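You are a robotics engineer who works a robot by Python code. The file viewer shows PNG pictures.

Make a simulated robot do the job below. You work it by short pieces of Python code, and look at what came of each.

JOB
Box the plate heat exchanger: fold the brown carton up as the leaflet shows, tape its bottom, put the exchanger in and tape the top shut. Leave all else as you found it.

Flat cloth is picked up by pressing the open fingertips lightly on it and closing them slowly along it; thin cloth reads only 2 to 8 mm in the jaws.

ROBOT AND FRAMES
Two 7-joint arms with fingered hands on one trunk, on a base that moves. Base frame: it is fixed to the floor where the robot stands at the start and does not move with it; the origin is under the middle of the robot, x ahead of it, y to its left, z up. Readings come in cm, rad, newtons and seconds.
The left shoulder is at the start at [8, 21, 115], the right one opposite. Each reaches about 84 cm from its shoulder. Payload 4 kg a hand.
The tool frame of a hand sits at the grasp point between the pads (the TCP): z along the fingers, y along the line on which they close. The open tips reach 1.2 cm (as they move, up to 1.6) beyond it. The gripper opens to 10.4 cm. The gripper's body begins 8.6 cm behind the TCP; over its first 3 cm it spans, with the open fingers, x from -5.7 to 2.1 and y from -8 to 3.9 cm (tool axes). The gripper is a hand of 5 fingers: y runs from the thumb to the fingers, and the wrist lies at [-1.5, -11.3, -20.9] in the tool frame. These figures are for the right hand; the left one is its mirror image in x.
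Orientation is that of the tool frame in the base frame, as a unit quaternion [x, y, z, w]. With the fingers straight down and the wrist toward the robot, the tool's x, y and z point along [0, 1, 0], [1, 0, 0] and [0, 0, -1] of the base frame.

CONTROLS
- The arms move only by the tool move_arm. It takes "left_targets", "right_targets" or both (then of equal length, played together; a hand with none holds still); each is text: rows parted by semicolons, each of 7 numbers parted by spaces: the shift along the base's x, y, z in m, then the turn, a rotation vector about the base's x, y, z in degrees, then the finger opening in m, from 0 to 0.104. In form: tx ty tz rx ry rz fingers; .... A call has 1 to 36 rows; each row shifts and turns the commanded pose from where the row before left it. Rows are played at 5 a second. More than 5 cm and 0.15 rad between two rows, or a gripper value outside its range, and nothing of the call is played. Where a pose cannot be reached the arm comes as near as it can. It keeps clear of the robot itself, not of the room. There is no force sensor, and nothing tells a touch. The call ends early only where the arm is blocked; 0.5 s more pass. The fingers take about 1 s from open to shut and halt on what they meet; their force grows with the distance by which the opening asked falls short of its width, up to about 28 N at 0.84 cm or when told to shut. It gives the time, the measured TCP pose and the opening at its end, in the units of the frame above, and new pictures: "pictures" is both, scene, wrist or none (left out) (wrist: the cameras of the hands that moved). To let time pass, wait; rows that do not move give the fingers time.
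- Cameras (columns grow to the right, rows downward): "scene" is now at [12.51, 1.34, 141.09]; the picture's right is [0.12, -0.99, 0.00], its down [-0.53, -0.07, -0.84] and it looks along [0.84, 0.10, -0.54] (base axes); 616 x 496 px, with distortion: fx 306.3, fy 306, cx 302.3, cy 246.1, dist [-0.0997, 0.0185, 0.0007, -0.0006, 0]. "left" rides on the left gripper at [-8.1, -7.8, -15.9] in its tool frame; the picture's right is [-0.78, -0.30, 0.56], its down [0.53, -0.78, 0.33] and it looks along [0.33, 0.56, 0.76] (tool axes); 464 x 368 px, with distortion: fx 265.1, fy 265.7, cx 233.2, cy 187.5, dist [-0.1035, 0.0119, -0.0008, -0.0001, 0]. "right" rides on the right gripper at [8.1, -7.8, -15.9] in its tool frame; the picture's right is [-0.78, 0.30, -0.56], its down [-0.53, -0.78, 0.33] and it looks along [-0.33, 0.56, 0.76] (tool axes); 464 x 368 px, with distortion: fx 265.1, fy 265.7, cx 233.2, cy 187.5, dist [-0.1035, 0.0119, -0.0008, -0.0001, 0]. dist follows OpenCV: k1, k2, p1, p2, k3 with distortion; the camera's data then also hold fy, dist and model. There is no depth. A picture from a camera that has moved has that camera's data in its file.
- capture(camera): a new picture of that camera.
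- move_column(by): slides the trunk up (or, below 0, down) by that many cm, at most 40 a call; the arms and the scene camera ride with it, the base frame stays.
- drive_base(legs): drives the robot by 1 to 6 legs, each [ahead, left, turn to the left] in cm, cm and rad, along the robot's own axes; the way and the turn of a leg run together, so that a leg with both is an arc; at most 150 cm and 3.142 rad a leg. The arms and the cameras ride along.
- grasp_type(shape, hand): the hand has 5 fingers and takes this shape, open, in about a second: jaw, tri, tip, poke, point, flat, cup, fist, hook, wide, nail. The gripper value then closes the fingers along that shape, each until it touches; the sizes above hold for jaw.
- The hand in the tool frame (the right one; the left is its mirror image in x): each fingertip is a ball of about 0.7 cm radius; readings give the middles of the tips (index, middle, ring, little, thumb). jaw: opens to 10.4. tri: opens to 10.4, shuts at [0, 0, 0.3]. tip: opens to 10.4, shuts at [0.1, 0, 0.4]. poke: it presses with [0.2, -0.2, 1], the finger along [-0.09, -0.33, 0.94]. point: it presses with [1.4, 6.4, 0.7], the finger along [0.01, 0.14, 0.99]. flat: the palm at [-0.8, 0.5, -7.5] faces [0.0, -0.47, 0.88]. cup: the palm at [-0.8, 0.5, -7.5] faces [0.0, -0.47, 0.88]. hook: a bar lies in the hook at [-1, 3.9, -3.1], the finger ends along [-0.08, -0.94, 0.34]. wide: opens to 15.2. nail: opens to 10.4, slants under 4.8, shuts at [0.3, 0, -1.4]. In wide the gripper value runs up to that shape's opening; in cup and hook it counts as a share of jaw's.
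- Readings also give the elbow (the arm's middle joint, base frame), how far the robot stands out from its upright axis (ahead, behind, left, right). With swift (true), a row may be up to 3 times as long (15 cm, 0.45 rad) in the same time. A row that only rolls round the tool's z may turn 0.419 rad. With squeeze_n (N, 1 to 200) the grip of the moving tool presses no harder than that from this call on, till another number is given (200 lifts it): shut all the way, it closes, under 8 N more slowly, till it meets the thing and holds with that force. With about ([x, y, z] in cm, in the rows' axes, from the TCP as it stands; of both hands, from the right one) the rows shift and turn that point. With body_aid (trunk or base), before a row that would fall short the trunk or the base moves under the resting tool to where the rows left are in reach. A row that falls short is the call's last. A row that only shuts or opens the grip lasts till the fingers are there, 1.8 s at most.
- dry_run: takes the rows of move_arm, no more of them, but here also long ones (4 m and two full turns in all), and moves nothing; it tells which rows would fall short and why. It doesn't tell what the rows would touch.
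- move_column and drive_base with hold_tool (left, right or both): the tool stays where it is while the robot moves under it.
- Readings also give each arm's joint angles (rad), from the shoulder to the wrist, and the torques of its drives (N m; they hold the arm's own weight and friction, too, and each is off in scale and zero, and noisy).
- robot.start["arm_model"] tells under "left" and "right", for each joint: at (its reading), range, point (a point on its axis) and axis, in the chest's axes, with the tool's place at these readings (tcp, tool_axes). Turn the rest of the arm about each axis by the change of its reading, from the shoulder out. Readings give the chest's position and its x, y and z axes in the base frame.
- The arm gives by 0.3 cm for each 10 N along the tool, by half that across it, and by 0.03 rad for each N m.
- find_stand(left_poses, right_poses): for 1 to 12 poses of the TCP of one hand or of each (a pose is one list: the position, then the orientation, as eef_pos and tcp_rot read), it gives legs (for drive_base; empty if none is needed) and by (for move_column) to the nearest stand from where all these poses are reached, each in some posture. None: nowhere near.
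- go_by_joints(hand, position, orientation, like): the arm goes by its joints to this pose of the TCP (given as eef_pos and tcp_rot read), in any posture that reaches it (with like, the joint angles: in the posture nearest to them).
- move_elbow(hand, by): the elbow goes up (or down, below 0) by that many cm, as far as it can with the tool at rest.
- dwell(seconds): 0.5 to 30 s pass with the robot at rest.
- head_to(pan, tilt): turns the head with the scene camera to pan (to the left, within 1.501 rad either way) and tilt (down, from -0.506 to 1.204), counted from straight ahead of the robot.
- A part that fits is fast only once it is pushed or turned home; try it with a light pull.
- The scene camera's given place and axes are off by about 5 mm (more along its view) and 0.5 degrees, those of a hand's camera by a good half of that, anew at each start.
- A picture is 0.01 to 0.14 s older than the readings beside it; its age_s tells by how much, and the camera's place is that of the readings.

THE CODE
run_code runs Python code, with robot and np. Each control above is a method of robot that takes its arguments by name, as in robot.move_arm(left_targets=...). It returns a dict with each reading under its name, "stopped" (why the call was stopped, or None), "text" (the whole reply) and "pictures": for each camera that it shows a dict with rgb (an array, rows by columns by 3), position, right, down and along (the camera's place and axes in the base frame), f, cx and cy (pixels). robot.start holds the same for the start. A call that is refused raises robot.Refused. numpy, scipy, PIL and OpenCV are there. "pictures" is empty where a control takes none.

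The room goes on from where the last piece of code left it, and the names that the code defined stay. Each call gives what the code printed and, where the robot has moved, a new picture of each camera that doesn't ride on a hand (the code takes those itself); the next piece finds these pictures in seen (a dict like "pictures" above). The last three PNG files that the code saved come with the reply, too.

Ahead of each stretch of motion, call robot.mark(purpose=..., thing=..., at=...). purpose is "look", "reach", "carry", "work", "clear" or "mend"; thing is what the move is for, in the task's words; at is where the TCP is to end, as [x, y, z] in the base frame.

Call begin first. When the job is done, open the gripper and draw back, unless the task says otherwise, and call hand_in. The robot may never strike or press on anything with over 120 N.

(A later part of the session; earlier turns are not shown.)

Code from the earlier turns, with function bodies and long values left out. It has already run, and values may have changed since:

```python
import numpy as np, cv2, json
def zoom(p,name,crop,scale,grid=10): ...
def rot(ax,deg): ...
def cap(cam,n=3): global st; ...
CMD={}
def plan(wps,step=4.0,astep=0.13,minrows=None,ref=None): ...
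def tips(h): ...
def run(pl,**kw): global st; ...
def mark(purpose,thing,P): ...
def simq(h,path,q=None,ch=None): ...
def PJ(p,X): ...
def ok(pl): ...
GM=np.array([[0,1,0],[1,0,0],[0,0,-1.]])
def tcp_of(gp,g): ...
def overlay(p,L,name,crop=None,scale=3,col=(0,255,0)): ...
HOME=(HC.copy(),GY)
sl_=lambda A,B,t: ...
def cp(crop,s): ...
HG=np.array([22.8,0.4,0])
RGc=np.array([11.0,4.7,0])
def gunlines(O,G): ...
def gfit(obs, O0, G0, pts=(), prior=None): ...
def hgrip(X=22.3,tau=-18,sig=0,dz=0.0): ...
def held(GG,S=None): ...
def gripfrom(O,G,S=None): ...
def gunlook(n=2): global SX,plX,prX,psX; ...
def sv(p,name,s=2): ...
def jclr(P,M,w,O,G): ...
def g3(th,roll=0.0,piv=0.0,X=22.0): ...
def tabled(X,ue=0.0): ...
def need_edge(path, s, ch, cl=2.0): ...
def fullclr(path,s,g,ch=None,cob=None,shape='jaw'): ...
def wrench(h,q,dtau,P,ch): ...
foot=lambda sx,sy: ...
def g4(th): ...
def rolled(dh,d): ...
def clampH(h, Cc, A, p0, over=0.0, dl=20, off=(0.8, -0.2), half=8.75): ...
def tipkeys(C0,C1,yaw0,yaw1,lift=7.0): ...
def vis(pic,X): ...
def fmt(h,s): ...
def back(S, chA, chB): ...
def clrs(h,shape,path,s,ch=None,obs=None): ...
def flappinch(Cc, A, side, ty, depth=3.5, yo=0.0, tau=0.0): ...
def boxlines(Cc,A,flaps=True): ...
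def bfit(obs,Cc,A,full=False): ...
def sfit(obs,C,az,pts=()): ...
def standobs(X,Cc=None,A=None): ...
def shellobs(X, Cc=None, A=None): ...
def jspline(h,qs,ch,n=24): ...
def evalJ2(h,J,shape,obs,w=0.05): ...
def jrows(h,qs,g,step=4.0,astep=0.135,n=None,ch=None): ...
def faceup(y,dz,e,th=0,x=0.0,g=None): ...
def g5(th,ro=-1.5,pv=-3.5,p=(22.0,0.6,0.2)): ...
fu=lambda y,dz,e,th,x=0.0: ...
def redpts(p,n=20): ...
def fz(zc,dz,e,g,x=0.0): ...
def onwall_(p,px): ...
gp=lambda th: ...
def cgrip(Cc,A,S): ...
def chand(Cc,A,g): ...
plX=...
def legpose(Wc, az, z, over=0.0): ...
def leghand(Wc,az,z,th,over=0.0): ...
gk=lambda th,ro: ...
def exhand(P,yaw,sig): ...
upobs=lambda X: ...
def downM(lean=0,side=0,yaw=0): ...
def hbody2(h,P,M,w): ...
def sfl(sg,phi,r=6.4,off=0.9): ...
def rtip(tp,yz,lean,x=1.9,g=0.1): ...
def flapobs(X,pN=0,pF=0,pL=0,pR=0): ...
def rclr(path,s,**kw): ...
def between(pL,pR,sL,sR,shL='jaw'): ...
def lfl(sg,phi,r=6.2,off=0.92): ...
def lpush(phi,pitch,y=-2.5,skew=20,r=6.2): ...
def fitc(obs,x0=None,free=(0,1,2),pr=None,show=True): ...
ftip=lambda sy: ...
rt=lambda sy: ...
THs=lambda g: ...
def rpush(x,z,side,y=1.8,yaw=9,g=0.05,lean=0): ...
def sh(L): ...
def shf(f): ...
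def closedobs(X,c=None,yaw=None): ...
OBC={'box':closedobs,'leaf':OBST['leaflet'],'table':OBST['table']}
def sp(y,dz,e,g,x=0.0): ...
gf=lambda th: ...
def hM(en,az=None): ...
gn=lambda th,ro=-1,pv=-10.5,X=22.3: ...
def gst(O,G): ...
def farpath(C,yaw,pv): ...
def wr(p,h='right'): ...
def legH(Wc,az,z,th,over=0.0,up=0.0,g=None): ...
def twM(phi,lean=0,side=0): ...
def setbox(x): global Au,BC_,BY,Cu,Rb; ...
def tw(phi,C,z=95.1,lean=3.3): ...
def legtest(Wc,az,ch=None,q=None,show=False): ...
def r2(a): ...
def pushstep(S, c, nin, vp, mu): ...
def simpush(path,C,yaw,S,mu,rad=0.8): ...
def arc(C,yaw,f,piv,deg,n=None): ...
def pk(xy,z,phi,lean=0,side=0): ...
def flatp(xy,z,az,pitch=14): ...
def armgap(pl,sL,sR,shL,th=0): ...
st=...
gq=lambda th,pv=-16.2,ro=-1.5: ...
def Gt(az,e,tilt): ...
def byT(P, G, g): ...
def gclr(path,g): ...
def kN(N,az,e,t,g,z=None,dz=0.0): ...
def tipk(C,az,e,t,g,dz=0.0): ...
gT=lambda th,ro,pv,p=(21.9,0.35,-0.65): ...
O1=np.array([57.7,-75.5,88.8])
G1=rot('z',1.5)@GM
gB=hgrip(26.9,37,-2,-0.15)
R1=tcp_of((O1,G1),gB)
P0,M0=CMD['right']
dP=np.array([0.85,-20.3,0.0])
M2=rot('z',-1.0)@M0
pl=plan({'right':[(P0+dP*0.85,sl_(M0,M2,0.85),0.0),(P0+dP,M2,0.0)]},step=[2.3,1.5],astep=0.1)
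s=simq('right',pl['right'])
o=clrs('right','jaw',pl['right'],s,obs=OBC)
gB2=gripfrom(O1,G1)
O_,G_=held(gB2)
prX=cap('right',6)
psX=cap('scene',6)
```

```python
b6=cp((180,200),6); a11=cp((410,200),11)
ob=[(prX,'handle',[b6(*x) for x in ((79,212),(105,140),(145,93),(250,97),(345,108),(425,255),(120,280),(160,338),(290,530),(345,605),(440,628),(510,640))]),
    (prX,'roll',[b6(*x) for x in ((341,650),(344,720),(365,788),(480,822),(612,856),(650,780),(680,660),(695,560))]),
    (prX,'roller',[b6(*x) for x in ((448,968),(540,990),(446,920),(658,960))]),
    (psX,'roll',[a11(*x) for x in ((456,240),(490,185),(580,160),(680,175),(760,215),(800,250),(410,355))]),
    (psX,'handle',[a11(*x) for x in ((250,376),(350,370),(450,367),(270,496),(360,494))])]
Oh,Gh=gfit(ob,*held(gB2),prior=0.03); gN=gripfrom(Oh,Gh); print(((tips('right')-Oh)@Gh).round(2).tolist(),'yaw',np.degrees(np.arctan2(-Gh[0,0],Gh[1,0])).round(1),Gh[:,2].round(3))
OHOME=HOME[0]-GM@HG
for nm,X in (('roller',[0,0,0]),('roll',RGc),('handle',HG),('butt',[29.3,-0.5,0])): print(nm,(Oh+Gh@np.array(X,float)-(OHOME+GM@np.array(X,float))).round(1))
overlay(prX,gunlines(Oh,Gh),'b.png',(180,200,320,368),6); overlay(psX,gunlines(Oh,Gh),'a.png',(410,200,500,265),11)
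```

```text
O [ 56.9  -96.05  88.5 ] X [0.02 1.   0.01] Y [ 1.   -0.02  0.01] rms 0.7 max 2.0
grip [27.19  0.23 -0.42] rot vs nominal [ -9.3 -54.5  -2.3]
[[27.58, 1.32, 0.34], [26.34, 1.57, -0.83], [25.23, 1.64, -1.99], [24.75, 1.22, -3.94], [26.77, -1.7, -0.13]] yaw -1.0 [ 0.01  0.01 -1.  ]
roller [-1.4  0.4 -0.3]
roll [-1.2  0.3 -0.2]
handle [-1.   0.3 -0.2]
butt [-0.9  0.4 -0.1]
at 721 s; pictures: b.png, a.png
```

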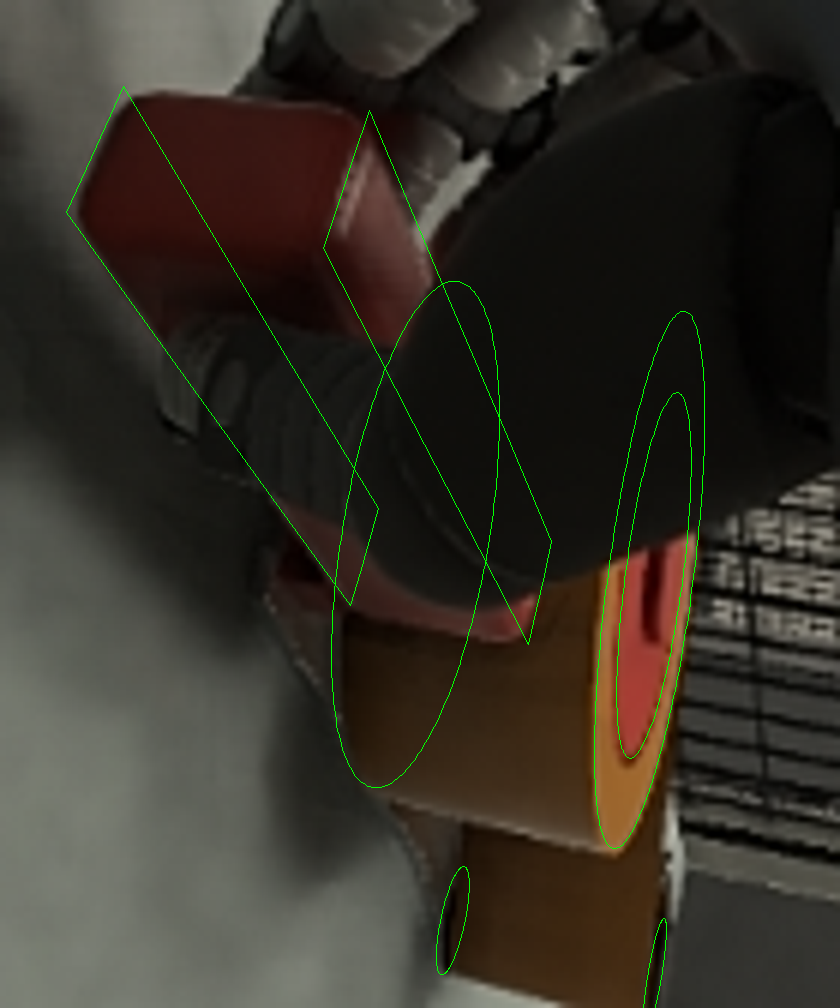

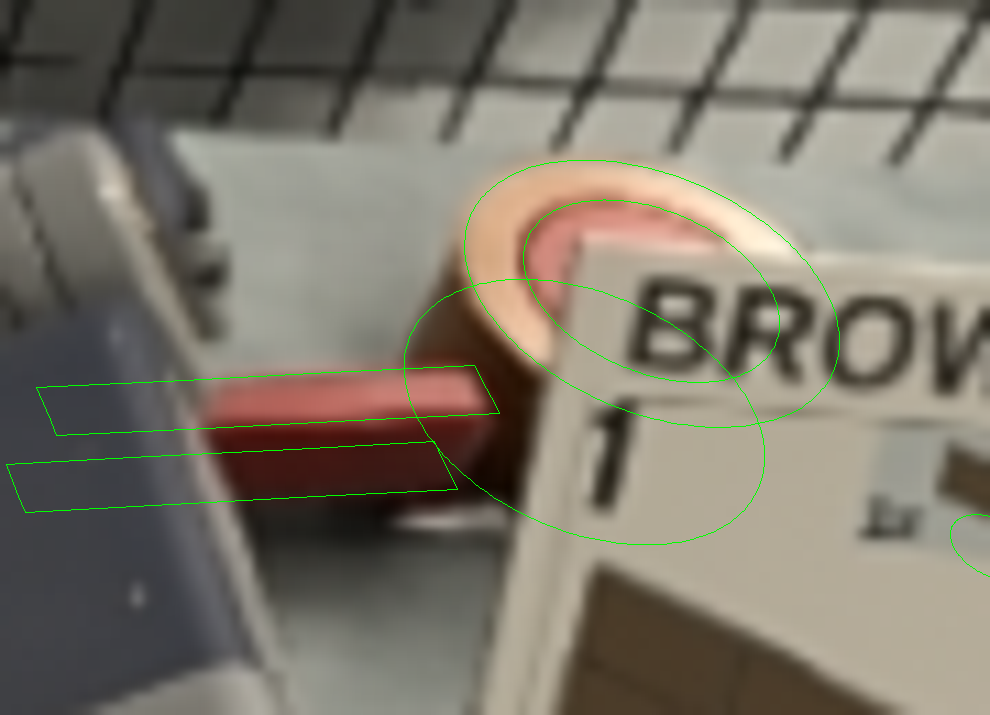

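```python
P0,M0=CMD['right']
Mr=twM(0,0,0)
K=[(P0,M0,0.05),(P0+np.array([-0.4,4.5,4.0]),M0,0.062),(P0+np.array([-5,13,13]),sl_(M0,Mr,0.35),0.09),(np.array([36,-48,113.]),sl_(M0,Mr,0.75),0.104)]
pl=plan({'right':K},step=[2,2.2,3.5,4],astep=0.12); s=simq('right',pl['right']); print(len(s),fmt('right',s),s[-1][0].round(2),s[-1][2].round(0))
o=clrs('right','jaw',pl['right'],s,obs=OBC); print(np.round(o['leaf'],1)); print([jclr(p[0],p[1],p[2],Oh,Gh)[0] for p in pl['right']])
if min(o['leaf'])>4.5 and min(o['box'])>5 and ok(pl):
    mark('clear','tape gun',K[-1][0]); run(pl,squeeze_n=200)
    gunlook(4)
    overlay(prX,gunlines(Oh,Gh),'b.png',scale=2); overlay(psX,gunlines(Oh,Gh),'a.png',scale=2); sv(plX,'c.png')
```

```text
14 e0.0 m[1.5, 1.3, 2.3, 0.5, 2.2, 0.1, 2.8] [-0.33  0.67  0.22  1.88 -0.43 -1.87 -0.08] [  9. -48. 108.]
right {'box': (20.0, 6), 'leaf': (5.0, 0), 'table': (1.7, 0), 'gun': (297.2, 10)}
[ 5.   5.7  7.2  8.8  9.8 10.9 12.  13.2 14.4 15.1 16.  15.9 16.3 17.2]
[0.8, 1.0, 1.3, 3.1, 5.9, 9.1, 12.1, 14.9, 17.4, 19.9, 22.5, 25.2, 28.0, 31.1]
dry [14] every row is in reach
right fingertips at the last pose, as now bent (base frame): [[101.5, 5.2, 112.5], [102.2, 3.7, 112.8], [102.7, 2.2, 113.4], [102.8, 0.9, 114.9], [98.8, 3.6, 112.7]]
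right tcp [ 35.99 -47.66 112.94] err [-0.01  0.34 -0.06] rot [0.24 0.   0.03] w 9.8 elbow [  8.32 -48.15 108.15] q [-0.347, 0.667, 0.232, 1.89, -0.44, -1.864, -0.079]
[[0.63, 5.83, 0.32], [-1.08, 5.91, 0.39], [-2.76, 5.9, 0.0], [-4.34, 5.74, -1.87], [-0.04, -5.89, 0.08]] [-0.58, 10.85, -0.2, 3.71, -0.3, 0.8, 0.09]
at 729 s; pictures: scene, b.png, a.png, c.png
```

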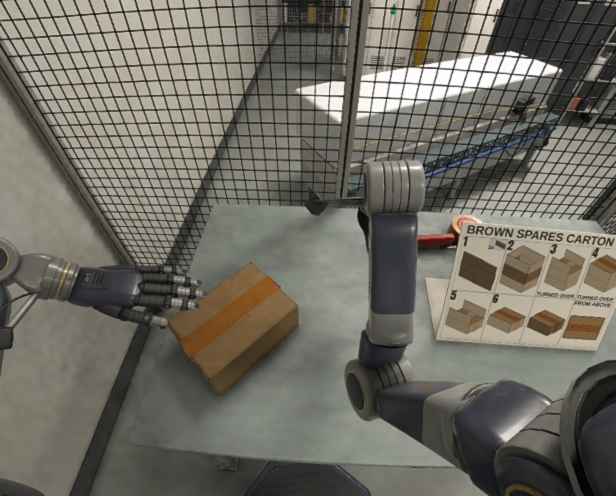

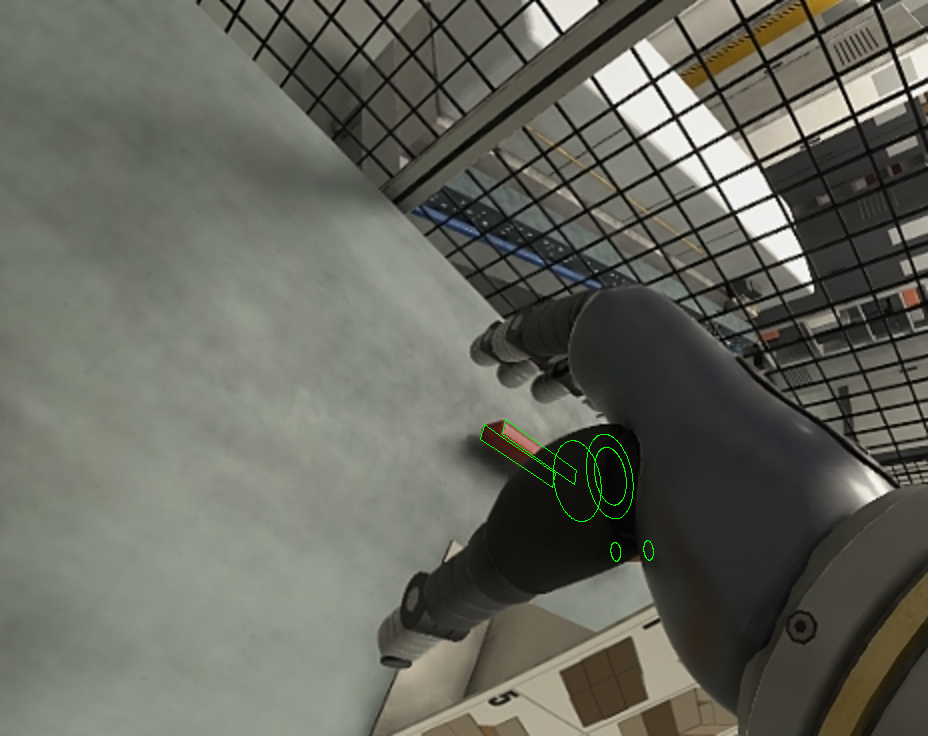

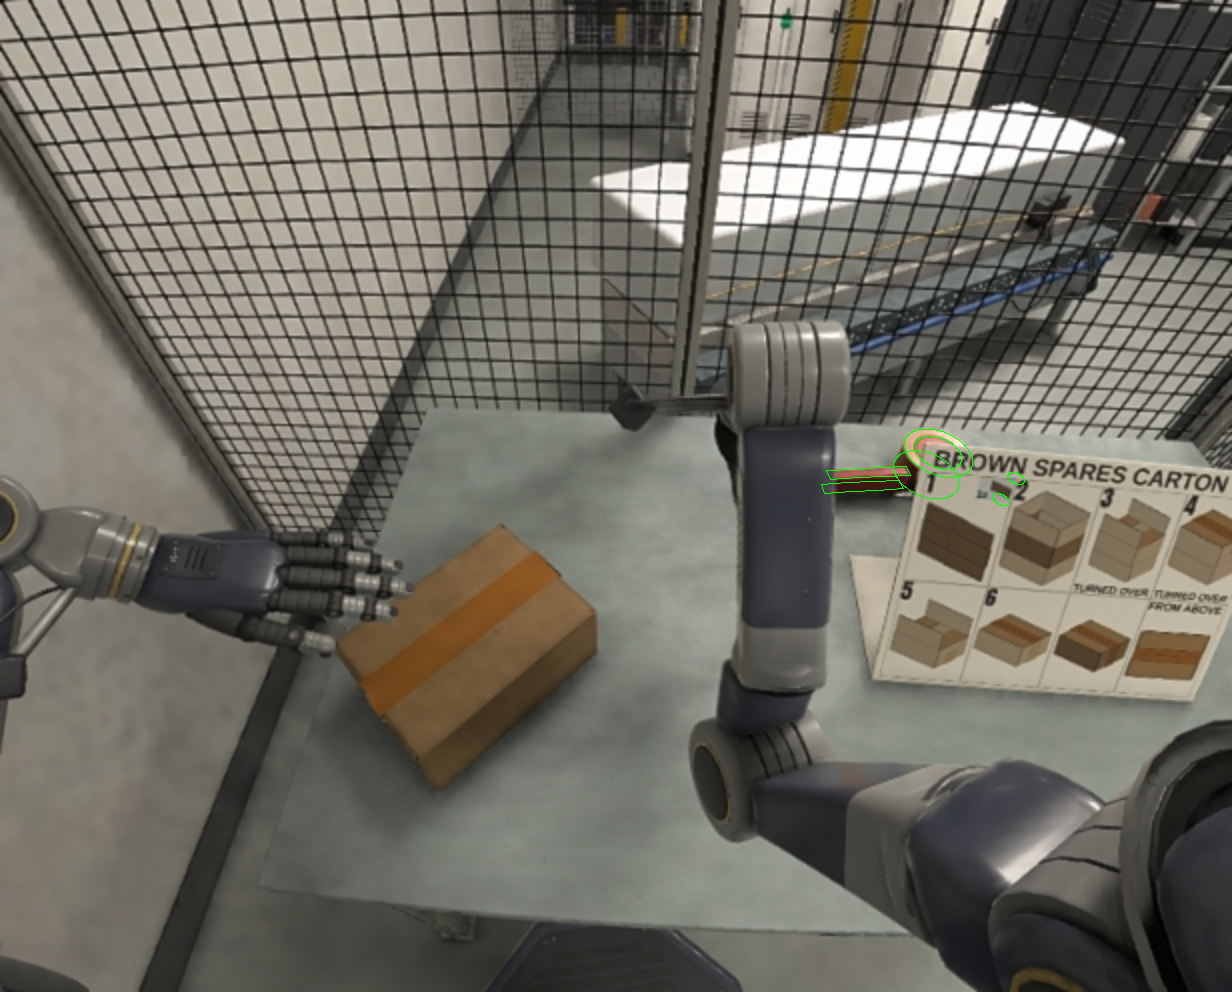

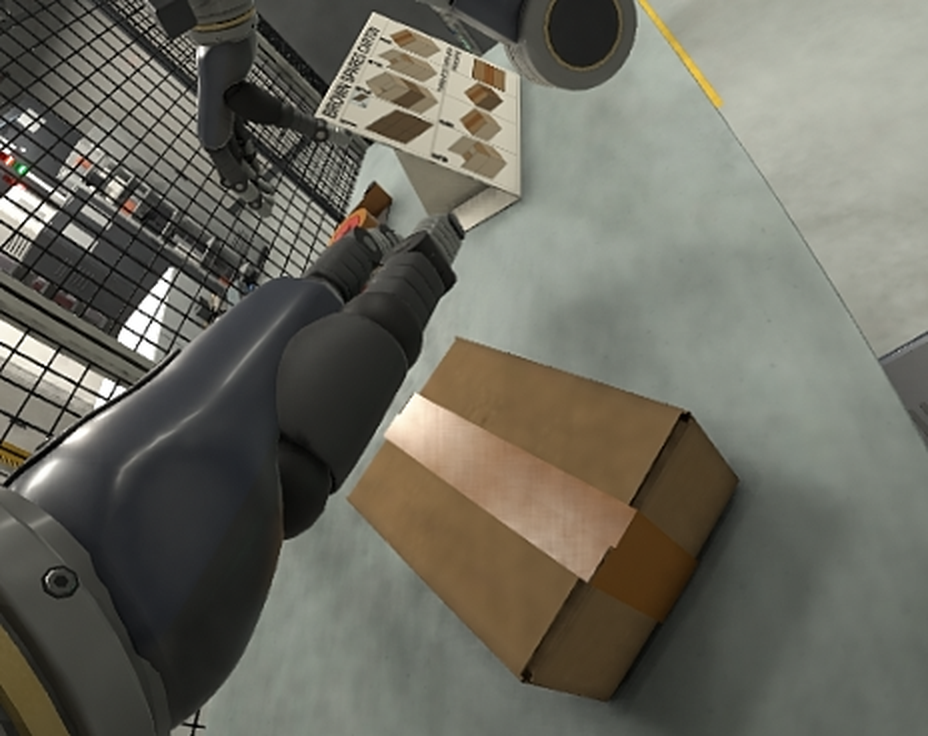

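```python
p0=dict(robot.start['pictures']['scene']); p0['cam']='scene'
LL=[[[26.1,-68.0,86],[41.4,-68.6,112.2]],[[26.1,-68.0,86],[23.5,-109.9,86]],[[26.1,-68.0,86],[44.5,-69.3,86]]]
try:
    overlay(p0,LL+gunlines(Oh,Gh),'a.png',scale=2)
    uv=PJ(p0,[[26.1,-68,86],[23.5,-109.9,86],[41.4,-68.6,112.2],Oh]); print(uv.round(0))
    c=(int(max(0,uv[:,0].min()-50)),int(max(0,uv[:,1].min()-30)),int(min(616,uv[:,0].max()+40)),int(min(496,uv[:,1].max()+30)))
    overlay(p0,LL+gunlines(Oh,Gh),'b.png',c,4.5)
except Exception as e: print(e); sv(p0,'a.png')
ps=cap('scene',4); overlay(ps,LL,'c.png',(400,200,616,370),5)
for h in ('left','right'): print(h,'lowest tip z',tips(h)[:,2].min().round(1),'gap to carton',closedobs(tips(h)).min().round(1),st[h+'_width'])
```

```text
[[391. 253.]
 [497. 240.]
 [382. 161.]
 [416. 201.]]
left lowest tip z 114.2 gap to carton 17.4 9.6
right lowest tip z 112.6 gap to carton 21.0 9.8
at 732 s; pictures: a.png, b.png, c.png
```

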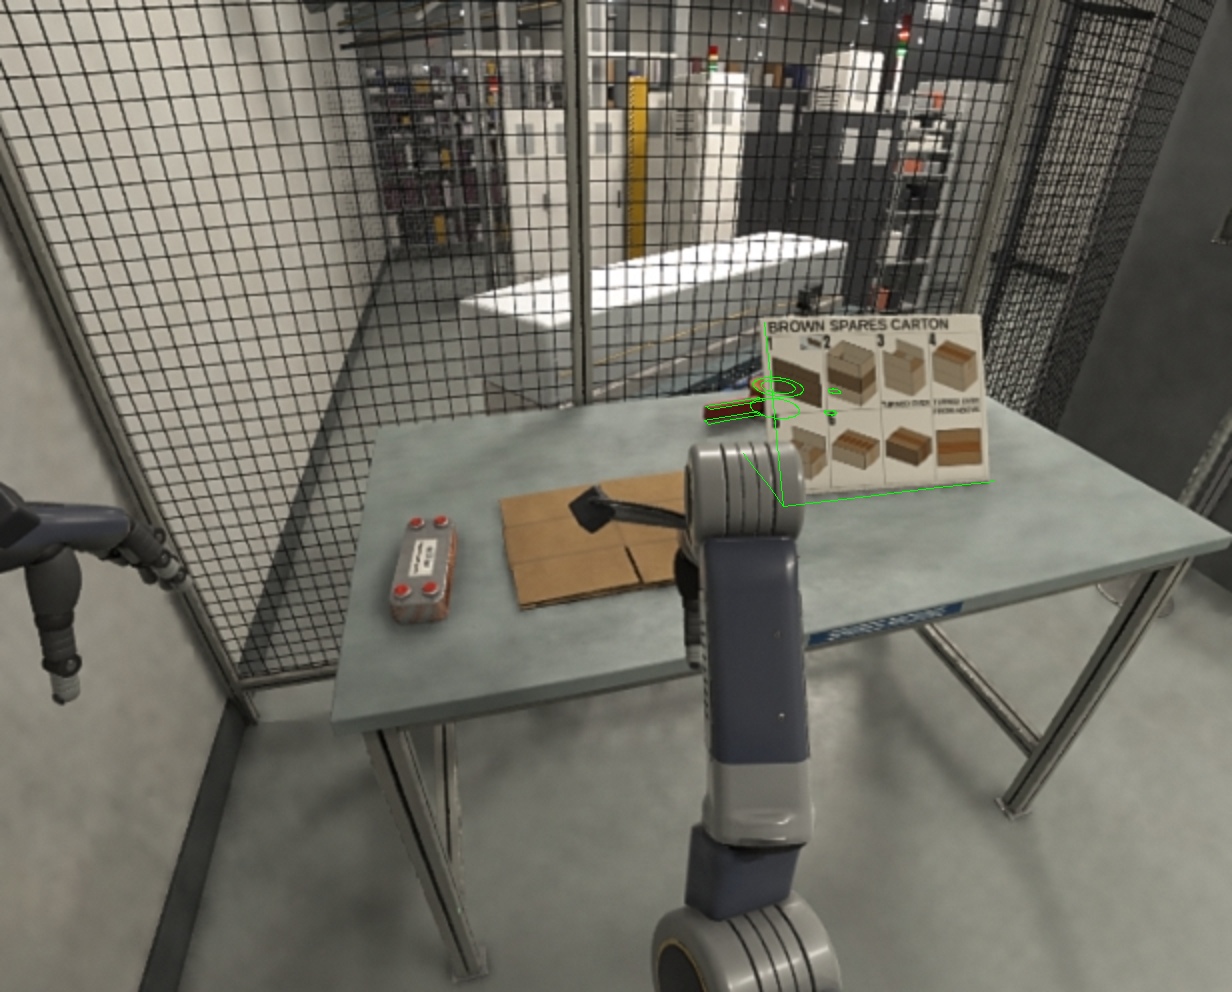

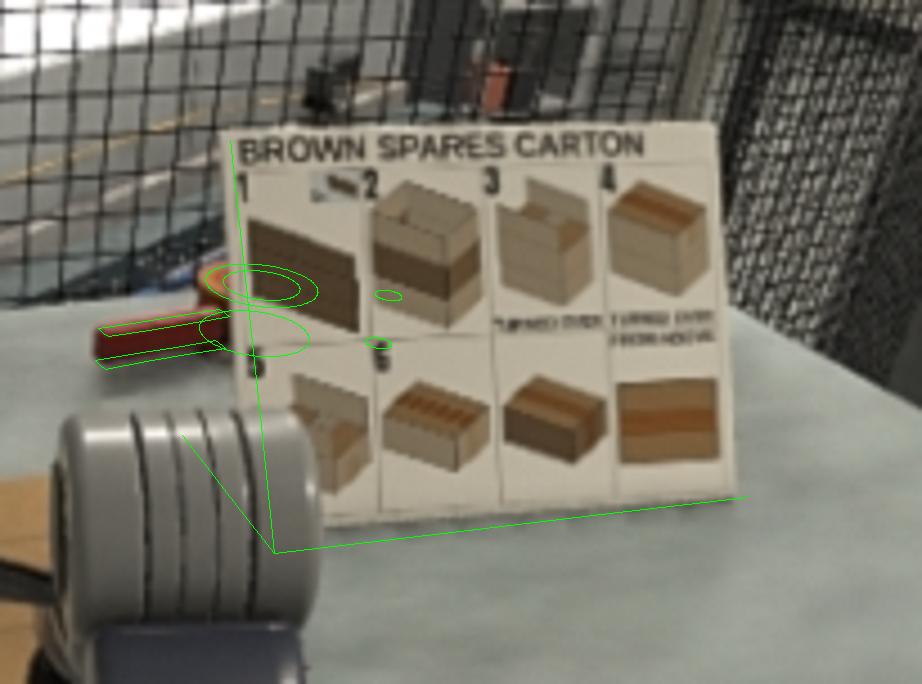

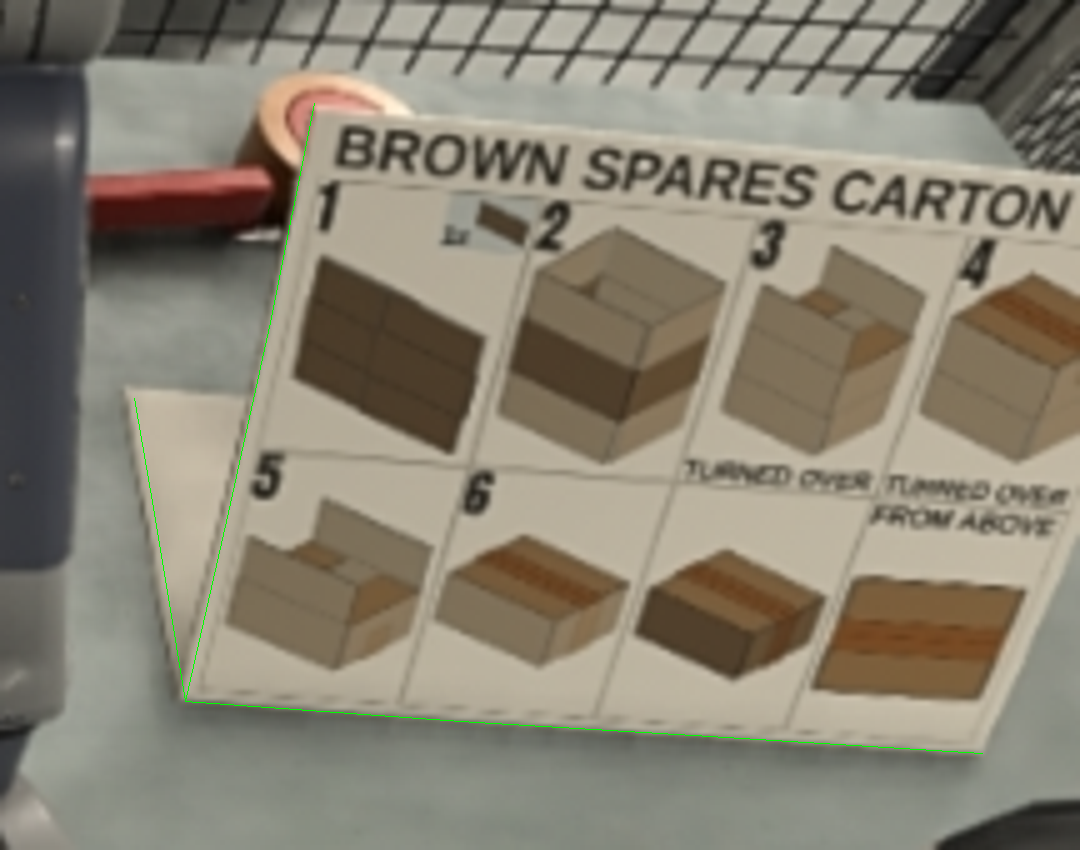

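Request:
hand_in()

```text
Handed in.
```

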